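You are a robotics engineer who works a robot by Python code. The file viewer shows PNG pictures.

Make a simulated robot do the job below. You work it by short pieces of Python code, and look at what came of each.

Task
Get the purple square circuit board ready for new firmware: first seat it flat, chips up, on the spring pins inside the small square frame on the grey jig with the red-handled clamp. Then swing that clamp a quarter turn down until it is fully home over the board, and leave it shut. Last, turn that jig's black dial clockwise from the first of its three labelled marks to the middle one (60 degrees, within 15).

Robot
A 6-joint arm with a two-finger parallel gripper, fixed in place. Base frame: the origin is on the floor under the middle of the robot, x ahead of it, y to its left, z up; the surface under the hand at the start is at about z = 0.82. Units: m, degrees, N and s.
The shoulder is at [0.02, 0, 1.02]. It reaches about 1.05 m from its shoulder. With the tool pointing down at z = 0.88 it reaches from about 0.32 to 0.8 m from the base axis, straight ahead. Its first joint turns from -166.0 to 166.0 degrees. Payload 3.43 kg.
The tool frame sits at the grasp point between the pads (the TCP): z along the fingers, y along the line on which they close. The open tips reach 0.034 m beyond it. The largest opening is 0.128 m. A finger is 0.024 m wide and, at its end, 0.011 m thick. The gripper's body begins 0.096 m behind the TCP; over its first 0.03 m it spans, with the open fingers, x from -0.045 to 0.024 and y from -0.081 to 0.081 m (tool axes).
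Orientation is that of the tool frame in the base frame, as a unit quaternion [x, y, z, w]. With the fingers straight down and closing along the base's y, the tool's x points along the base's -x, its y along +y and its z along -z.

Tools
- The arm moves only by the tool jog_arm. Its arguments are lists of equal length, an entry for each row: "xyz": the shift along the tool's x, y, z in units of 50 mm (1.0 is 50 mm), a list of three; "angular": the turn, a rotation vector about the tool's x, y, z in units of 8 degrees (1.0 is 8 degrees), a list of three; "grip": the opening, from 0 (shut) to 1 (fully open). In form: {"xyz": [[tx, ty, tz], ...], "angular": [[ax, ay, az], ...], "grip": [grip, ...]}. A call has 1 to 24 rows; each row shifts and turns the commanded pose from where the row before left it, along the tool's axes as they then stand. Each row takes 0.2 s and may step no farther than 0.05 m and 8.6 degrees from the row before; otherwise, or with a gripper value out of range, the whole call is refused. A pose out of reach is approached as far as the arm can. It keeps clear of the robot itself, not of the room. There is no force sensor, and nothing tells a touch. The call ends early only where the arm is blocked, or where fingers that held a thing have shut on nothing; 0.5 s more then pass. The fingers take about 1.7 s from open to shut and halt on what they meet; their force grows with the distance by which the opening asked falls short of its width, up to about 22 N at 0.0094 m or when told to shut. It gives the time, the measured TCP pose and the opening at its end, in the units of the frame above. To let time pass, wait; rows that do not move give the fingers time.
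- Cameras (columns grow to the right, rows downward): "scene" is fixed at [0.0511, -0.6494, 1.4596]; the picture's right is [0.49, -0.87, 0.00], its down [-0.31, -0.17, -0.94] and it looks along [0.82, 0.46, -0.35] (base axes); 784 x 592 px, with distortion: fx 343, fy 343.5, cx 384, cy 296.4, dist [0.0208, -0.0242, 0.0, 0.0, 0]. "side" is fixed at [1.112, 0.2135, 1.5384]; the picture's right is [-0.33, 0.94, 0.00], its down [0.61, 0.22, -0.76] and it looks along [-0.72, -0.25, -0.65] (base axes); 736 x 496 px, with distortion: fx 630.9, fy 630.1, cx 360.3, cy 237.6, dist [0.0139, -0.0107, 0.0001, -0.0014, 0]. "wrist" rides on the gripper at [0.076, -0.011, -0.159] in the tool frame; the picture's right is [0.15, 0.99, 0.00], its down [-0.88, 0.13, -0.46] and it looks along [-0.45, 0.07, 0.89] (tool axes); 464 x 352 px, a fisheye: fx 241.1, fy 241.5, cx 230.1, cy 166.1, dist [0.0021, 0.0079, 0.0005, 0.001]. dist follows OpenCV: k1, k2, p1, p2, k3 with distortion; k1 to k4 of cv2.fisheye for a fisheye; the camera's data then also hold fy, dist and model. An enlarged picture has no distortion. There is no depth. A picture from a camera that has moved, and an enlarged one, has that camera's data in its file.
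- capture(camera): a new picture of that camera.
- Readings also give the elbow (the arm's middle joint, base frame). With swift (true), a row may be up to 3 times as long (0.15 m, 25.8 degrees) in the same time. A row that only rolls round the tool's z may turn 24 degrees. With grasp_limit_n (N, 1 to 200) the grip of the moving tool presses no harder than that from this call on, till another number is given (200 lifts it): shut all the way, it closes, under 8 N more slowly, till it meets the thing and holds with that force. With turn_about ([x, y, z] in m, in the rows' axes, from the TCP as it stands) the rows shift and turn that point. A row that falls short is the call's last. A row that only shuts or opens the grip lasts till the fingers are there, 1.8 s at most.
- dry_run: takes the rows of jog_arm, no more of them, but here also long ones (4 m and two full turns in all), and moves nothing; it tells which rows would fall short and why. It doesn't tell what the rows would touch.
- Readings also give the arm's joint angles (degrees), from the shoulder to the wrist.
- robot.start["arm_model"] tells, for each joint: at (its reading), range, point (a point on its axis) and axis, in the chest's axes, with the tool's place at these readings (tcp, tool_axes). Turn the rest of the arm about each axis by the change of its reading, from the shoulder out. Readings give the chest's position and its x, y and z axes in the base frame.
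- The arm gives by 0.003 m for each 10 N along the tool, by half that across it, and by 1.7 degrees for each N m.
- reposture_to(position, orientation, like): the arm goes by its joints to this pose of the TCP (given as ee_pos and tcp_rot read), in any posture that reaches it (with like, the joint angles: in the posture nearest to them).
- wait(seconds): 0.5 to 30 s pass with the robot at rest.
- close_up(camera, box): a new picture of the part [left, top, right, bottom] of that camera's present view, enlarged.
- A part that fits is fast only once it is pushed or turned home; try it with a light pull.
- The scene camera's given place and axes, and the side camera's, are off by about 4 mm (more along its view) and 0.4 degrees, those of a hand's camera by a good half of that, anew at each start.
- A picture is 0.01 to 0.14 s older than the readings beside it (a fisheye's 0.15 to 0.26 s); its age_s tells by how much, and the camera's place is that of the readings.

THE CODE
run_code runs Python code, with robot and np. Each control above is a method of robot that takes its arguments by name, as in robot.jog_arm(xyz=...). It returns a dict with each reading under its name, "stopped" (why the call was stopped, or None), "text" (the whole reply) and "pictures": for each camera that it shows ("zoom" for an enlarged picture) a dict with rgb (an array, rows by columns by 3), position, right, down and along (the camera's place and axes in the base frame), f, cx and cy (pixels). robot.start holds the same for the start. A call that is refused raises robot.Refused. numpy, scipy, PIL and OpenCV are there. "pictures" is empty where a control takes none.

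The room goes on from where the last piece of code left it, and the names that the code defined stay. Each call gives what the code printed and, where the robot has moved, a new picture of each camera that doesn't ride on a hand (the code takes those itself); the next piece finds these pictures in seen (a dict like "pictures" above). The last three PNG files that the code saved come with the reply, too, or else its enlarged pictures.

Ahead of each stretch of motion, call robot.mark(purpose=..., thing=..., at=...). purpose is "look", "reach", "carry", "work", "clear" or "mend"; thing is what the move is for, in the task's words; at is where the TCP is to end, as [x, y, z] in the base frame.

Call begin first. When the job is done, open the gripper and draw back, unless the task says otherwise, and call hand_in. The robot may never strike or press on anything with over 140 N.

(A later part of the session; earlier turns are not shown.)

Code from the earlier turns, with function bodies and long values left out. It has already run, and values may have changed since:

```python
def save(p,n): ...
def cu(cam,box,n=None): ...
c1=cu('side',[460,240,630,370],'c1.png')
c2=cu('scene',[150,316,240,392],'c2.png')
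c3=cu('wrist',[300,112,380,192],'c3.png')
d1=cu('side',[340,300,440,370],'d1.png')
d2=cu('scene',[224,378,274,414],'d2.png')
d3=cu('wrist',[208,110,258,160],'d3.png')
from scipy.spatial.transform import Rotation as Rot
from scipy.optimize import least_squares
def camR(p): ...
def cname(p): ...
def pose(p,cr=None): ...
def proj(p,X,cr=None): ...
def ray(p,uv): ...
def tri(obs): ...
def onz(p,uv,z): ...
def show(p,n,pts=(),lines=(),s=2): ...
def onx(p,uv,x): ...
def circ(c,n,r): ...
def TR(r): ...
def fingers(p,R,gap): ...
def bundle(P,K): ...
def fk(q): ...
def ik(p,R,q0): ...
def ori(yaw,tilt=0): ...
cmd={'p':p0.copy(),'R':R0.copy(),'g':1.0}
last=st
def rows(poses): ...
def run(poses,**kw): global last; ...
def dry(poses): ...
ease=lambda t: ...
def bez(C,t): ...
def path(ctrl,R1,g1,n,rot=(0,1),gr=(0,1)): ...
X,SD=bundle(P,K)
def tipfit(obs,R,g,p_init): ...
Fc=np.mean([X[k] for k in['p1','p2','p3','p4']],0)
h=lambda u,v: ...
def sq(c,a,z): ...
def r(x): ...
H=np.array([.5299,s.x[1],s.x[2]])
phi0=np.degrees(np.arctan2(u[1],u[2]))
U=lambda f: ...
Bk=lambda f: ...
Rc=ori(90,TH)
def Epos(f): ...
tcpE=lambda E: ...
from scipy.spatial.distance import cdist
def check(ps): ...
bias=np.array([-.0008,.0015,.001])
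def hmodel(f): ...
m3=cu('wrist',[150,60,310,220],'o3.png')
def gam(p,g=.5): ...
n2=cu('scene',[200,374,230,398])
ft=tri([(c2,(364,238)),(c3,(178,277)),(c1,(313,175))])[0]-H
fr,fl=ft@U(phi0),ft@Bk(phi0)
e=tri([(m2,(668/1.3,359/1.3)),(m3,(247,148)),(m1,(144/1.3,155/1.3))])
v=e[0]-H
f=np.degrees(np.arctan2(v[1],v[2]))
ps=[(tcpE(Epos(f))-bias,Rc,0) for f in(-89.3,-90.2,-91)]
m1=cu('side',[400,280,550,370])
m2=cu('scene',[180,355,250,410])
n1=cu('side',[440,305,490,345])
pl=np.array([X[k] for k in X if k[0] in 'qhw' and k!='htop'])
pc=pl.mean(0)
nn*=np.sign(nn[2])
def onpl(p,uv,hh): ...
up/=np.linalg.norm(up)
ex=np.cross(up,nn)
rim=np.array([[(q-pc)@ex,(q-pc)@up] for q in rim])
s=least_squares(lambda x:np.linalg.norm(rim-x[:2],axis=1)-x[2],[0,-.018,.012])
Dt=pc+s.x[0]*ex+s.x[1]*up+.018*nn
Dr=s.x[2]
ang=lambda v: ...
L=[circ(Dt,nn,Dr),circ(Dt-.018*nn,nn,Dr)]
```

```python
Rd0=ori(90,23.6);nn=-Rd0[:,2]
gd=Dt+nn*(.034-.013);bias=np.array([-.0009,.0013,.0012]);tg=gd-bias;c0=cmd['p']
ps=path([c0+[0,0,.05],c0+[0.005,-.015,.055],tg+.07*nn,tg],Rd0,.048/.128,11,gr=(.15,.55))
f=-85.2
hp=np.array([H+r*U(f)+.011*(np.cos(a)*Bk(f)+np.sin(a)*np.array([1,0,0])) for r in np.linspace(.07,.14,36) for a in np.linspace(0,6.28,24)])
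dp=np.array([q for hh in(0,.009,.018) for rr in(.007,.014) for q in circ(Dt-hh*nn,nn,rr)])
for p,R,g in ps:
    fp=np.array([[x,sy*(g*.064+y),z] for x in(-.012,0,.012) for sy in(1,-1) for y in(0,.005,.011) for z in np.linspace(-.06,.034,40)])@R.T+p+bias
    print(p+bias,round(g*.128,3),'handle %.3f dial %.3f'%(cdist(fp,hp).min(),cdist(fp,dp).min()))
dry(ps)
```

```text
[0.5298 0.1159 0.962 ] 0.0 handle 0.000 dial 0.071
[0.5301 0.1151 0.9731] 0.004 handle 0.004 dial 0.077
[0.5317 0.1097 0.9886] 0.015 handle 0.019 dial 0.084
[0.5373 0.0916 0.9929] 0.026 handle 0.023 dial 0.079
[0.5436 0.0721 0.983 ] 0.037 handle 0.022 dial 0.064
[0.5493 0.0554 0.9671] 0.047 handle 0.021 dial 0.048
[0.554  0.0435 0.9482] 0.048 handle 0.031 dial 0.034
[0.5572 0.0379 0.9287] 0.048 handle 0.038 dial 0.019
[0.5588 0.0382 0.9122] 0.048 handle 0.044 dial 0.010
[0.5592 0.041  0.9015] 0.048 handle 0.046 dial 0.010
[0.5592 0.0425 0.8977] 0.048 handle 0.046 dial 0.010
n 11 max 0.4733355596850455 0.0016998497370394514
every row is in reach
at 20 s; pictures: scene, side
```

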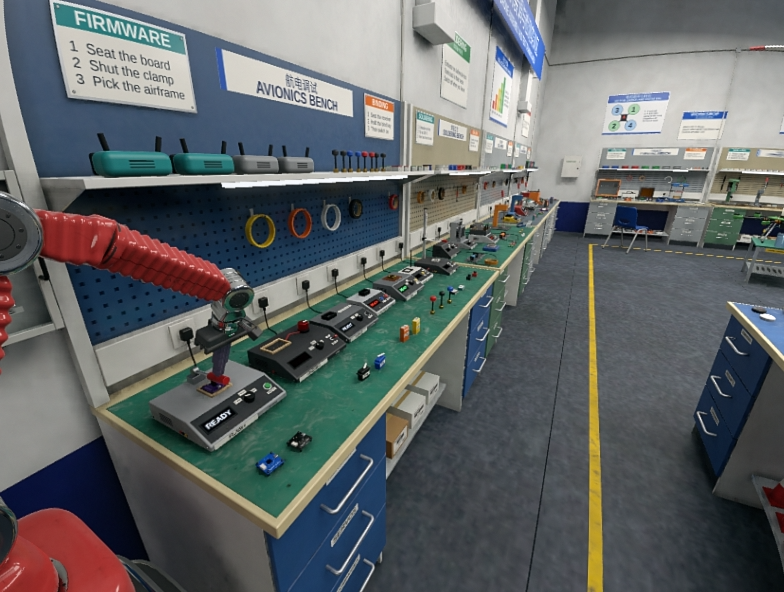

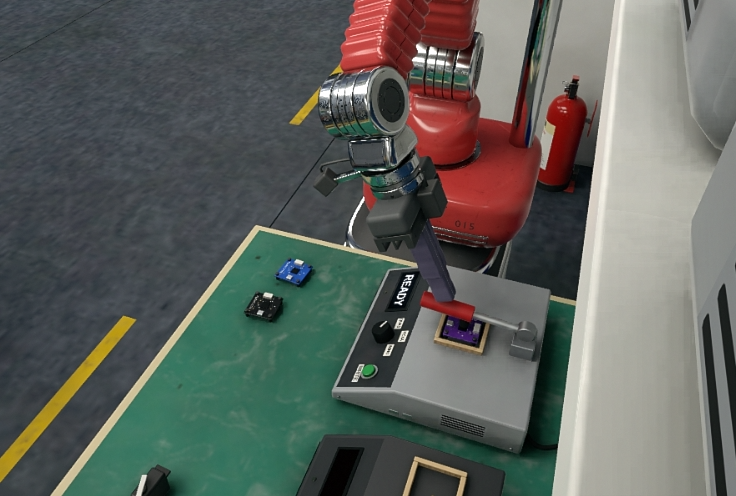

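```python
robot.mark(purpose='reach',thing='black dial',at=gd.tolist())
run(ps)
p6,R6=TR(last);print(Rd0.T@(gd-p6)*1000)
m2=cu('scene',[180,355,270,420]);show(m2,'o2.png',lines=hmodel(-85.2),s=1.3)
m1=cu('side',[340,280,550,380]);show(m1,'o1.png',lines=hmodel(-85.2),s=1.3)
m3=cu('wrist',[170,80,290,200]);show(gam(m3),'o3.png',lines=[circ(Dt,nn,Dr),circ(p6+R6@[0,0,.021],nn,.002)]+fingers(p6,R6,last['finger_gap']),s=2)
```

```text
stopped None t 22.7 pos [0.56   0.0428 0.8978] err mm [-0.1397  1.6106  1.2963] rot err [-0.0105 -0.0793 -0.0166] gap 0.0473 [6.1, 25.9, 0.0, 104.7, 28.9, 55.5, -113.9]
[ 0.3232  0.7603 -0.0361]
at 23 s; pictures: scene, side, o2.png, o1.png, o3.png
```

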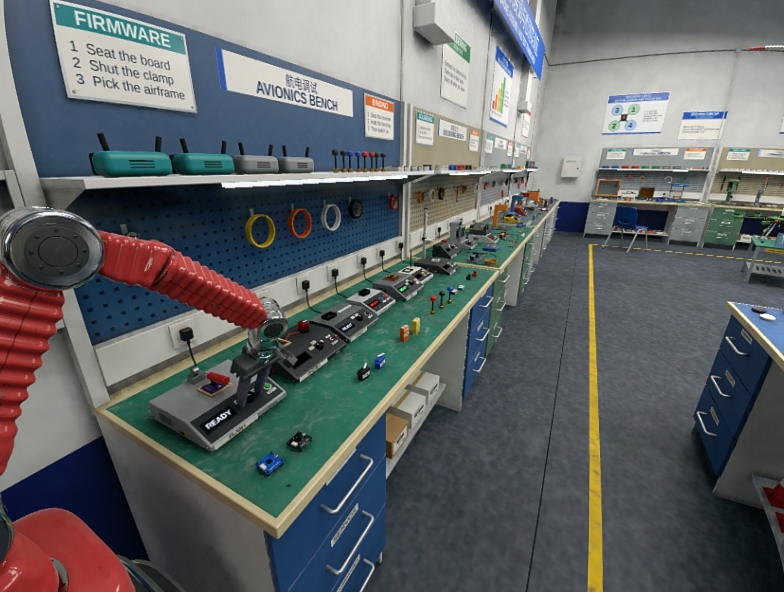

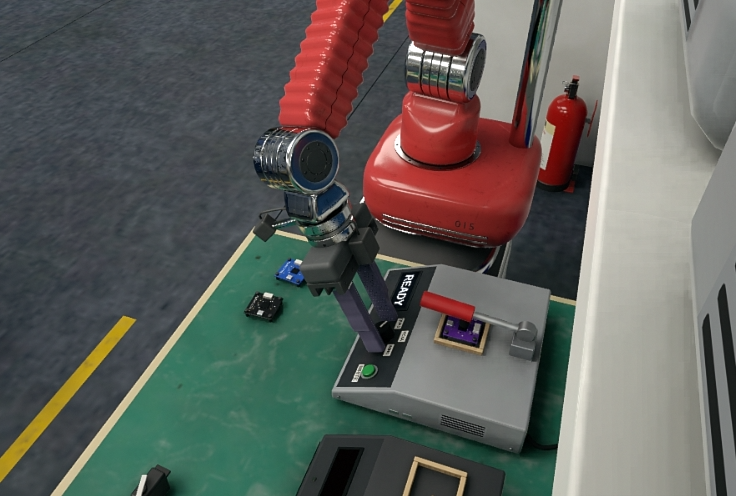

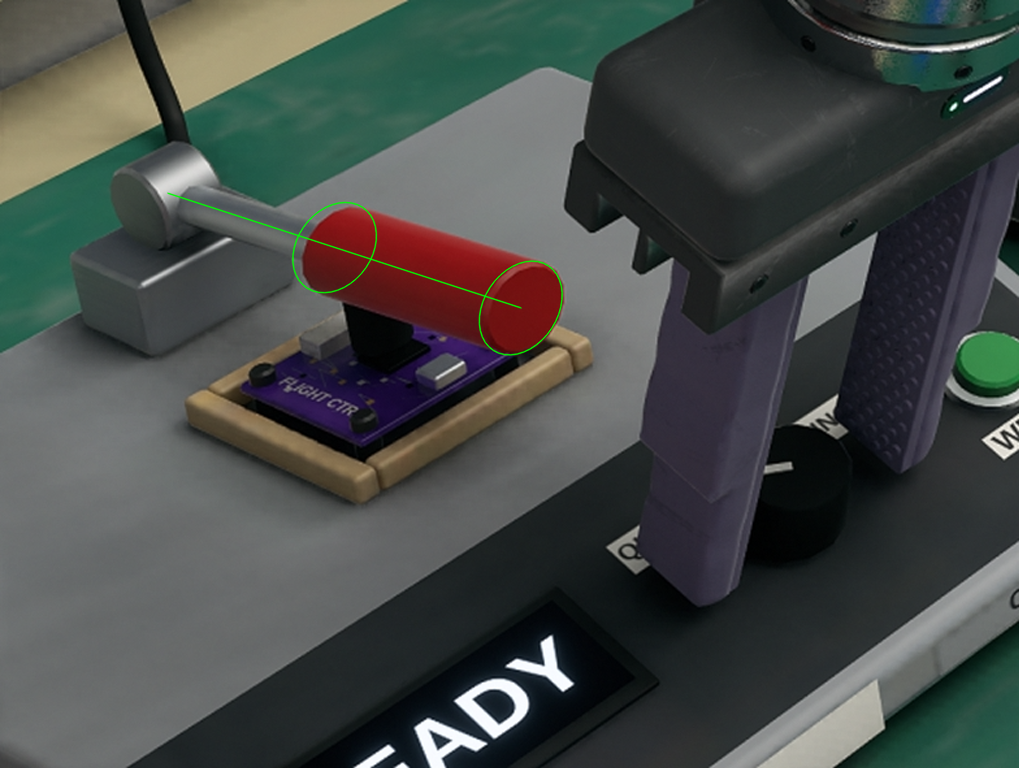

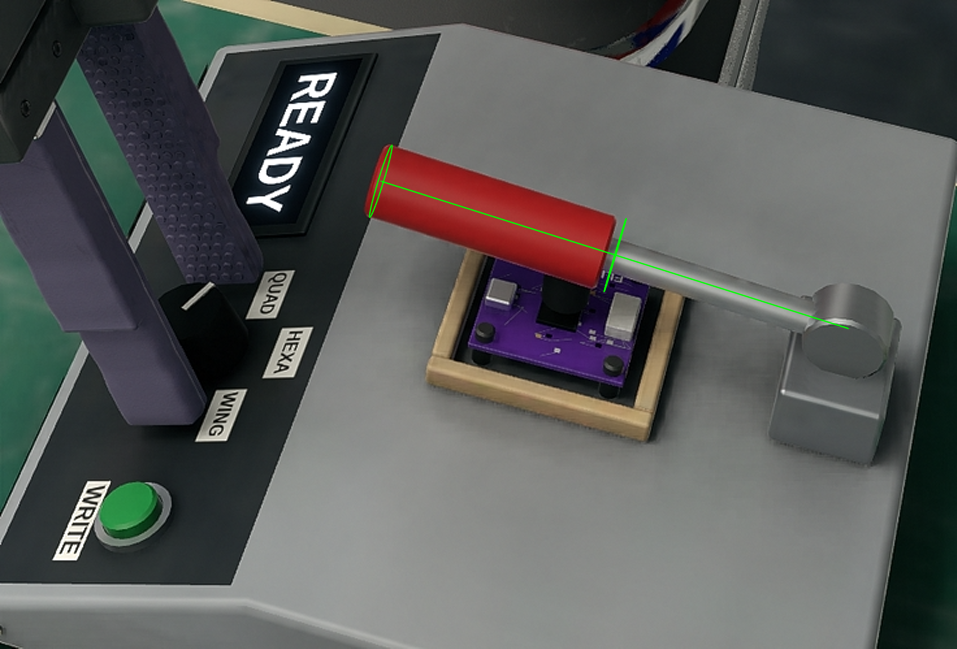

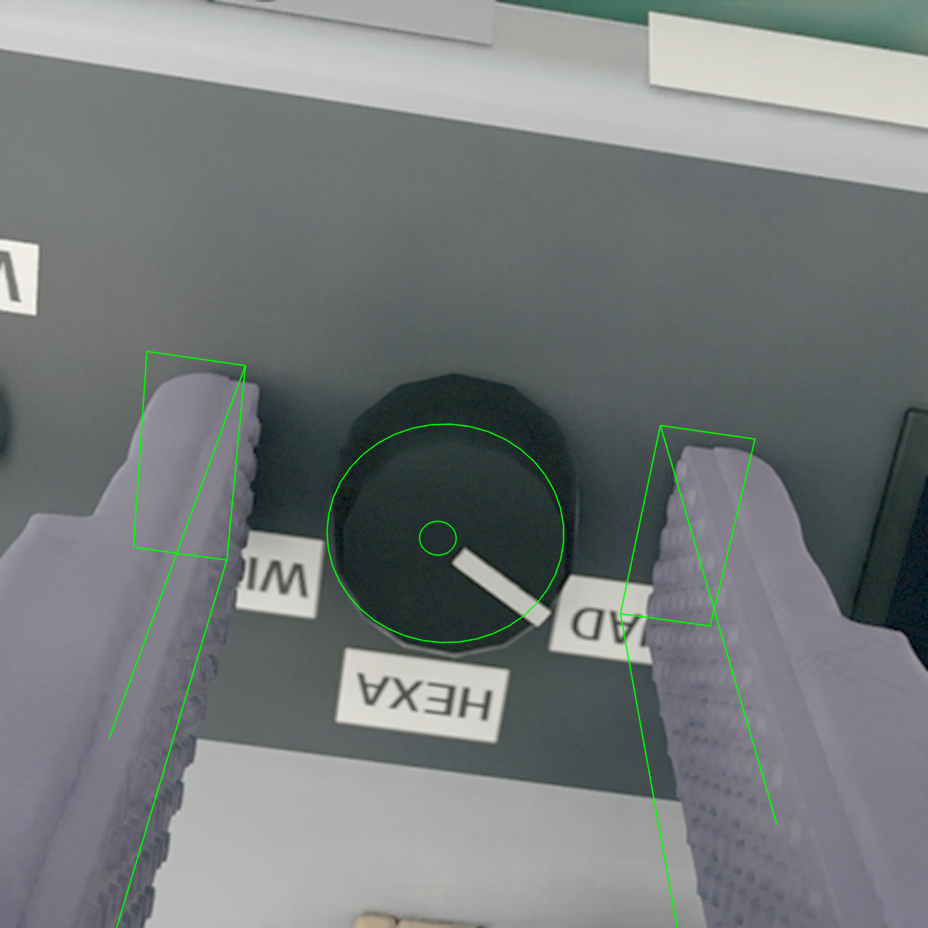

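```python
robot.mark(purpose='work',thing='black dial',at=gd.tolist())
c0=cmd['p'];n=7
ps=[(c0,Rd0,0)]+[(c0,Rd0@Rot.from_euler('z',60*ease(i/n),degrees=True).as_matrix(),0) for i in range(1,n+1)]
dry(ps);run(ps,grasp_limit_n=18)
m2=cu('scene',[224,378,274,414]);show(gam(m2),'o2.png',s=1)
m1=cu('side',[340,300,440,370]);show(gam(m1),'o1.png',s=1)
m3=cu('wrist',[170,80,290,200]);show(gam(m3),'o3.png',s=2)
```

```text
n 8 max 0.0 1.5962099125364428
every row is in reach
stopped None t 25.4 pos [0.5587 0.043  0.8989] err mm [-1.4397  1.8106  2.3963] rot err [-0.0718  0.45    0.0398] gap 0.0285 [6.1, 26.1, 0.0, 104.3, 28.6, 56.2, -53.6]
at 25 s; pictures: scene, side, o2.png, o1.png, o3.png
```

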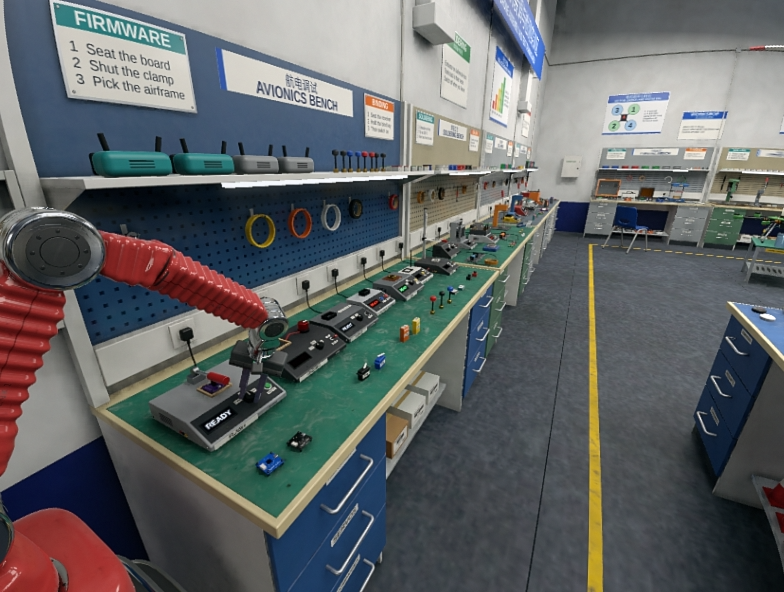

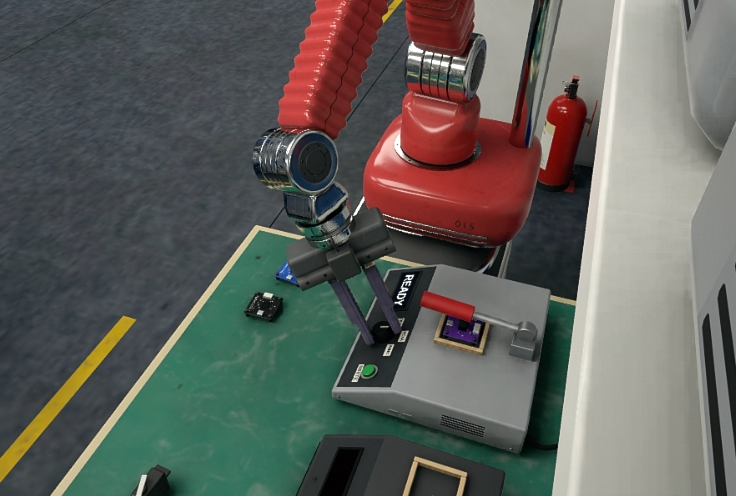

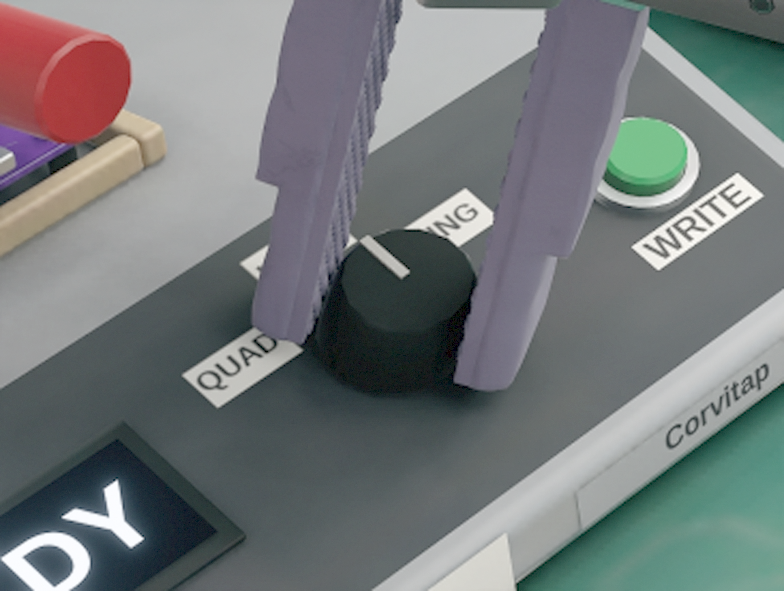

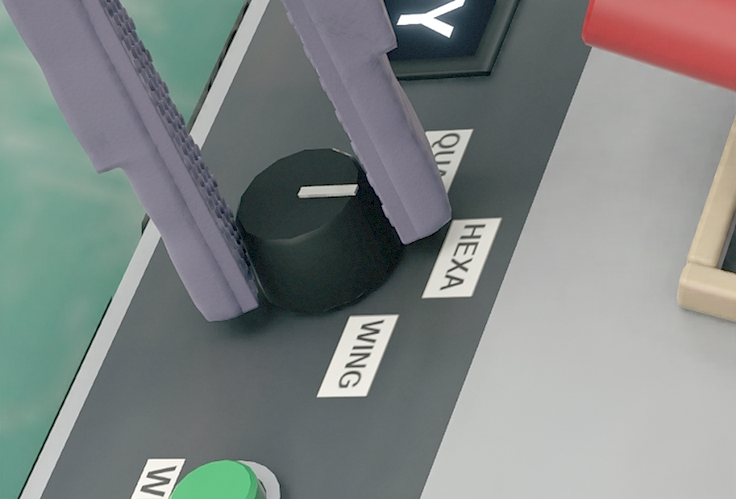

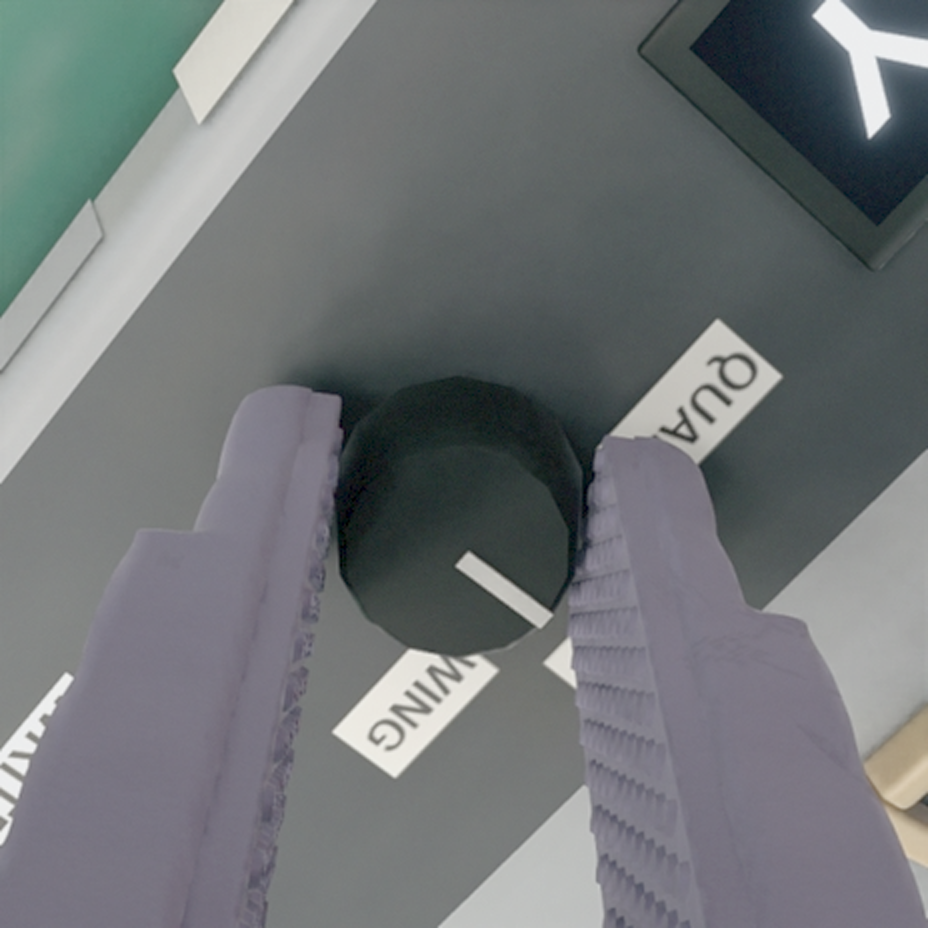

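```python
a=tri([(m1,(299,191)),(m2,(406,275))])[0];b=tri([(m1,(357,188)),(m2,(364,238))])[0];pa=ang(b-a);print('pointer',pa)
if abs(pa)<6:
    c0=cmd['p'];R=cmd['R'];tg=c0+.13*nn
    robot.mark(purpose='clear',thing='black dial',at=tg.tolist())
    g0=.042/.128;n=7
    ps=[(c0,R,g0)]+[(c0+(tg-c0)*ease(i/n),R,g0+(1-g0)*np.clip((i-2)/5,0,1)) for i in range(1,n+1)]
    run(ps,grasp_limit_n=200)
    m1=cu('side',[340,280,550,380]);show(m1,'o1.png',lines=hmodel(-85.2)+[[Dt+.001*nn+.014*up,Dt+.001*nn+.022*up]],s=1.3)
    m2=cu('scene',[180,355,280,425]);show(m2,'o2.png',s=1.3)
    m3=cu('wrist',[170,50,330,210]);show(m3,'o3.png',s=2)
```

```text
pointer -0.5757102271794474
stopped None t 27.9 pos [ 0.5596 -0.0089  1.0177] err mm [-0.5397  1.956   2.0691] rot err [-0.0991  0.0734  0.0741] gap 0.1277 [11.5, 19.2, 0.0, 95.9, 24.4, 71.5, -50.7]
at 28 s; pictures: scene, side, o1.png, o2.png, o3.png
```

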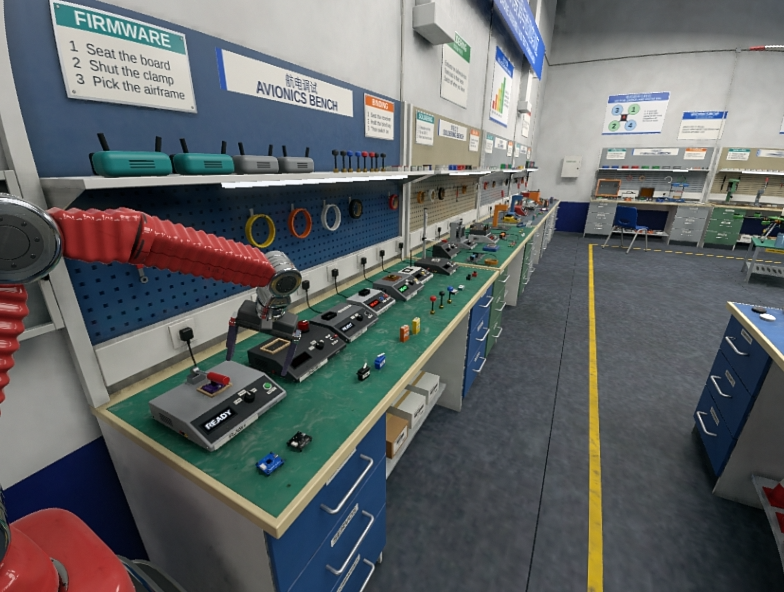

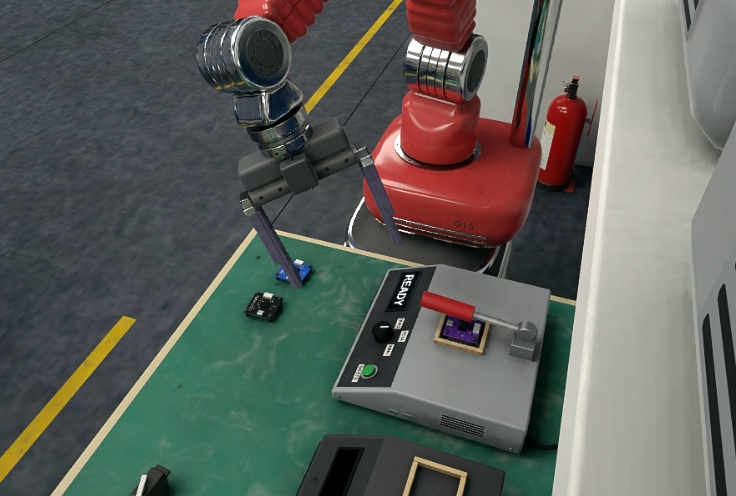

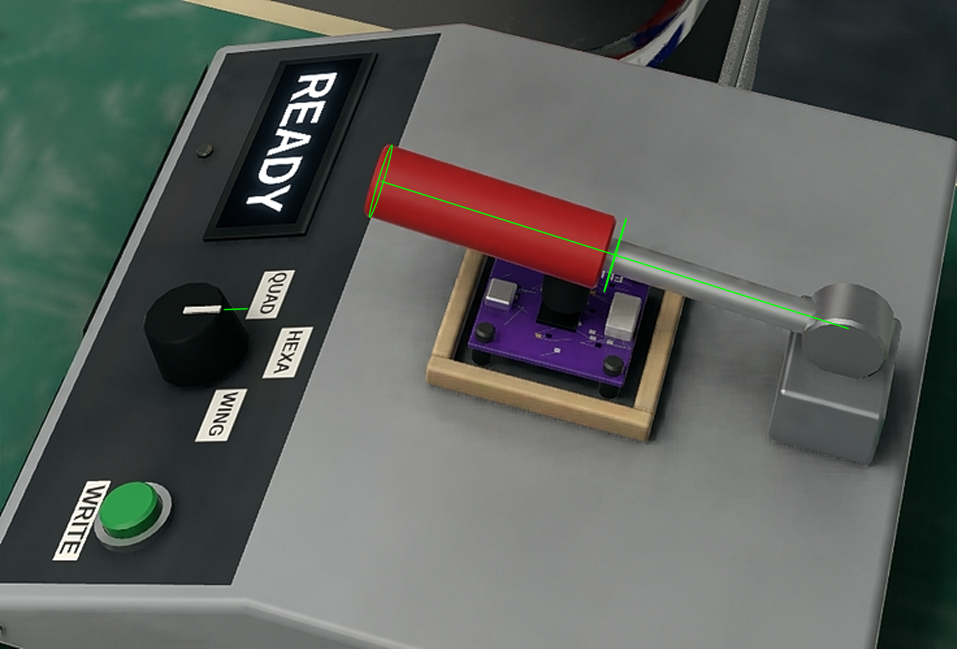

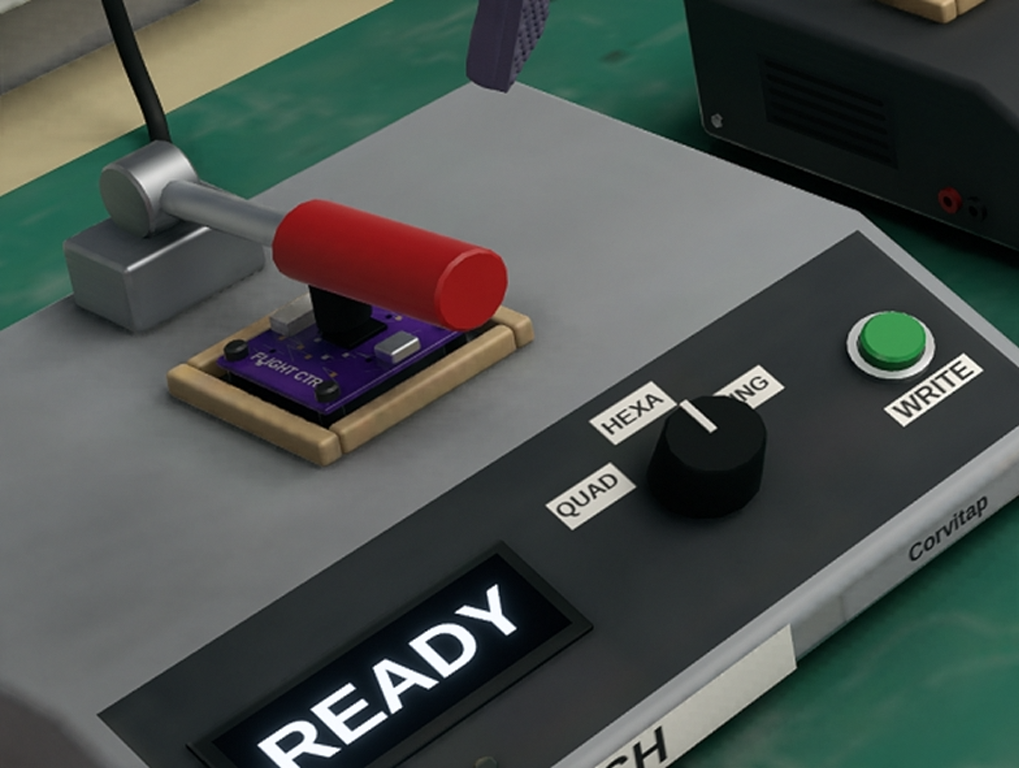

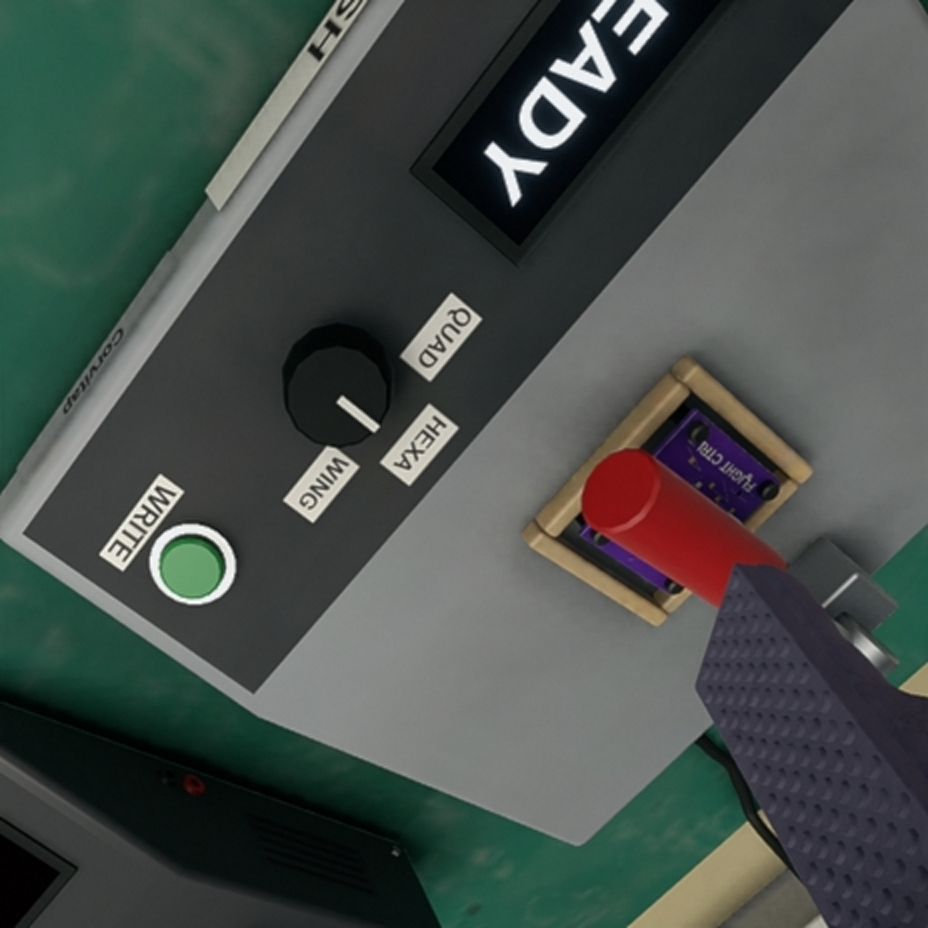

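Request:
hand_in()

```text
Handed in.
```

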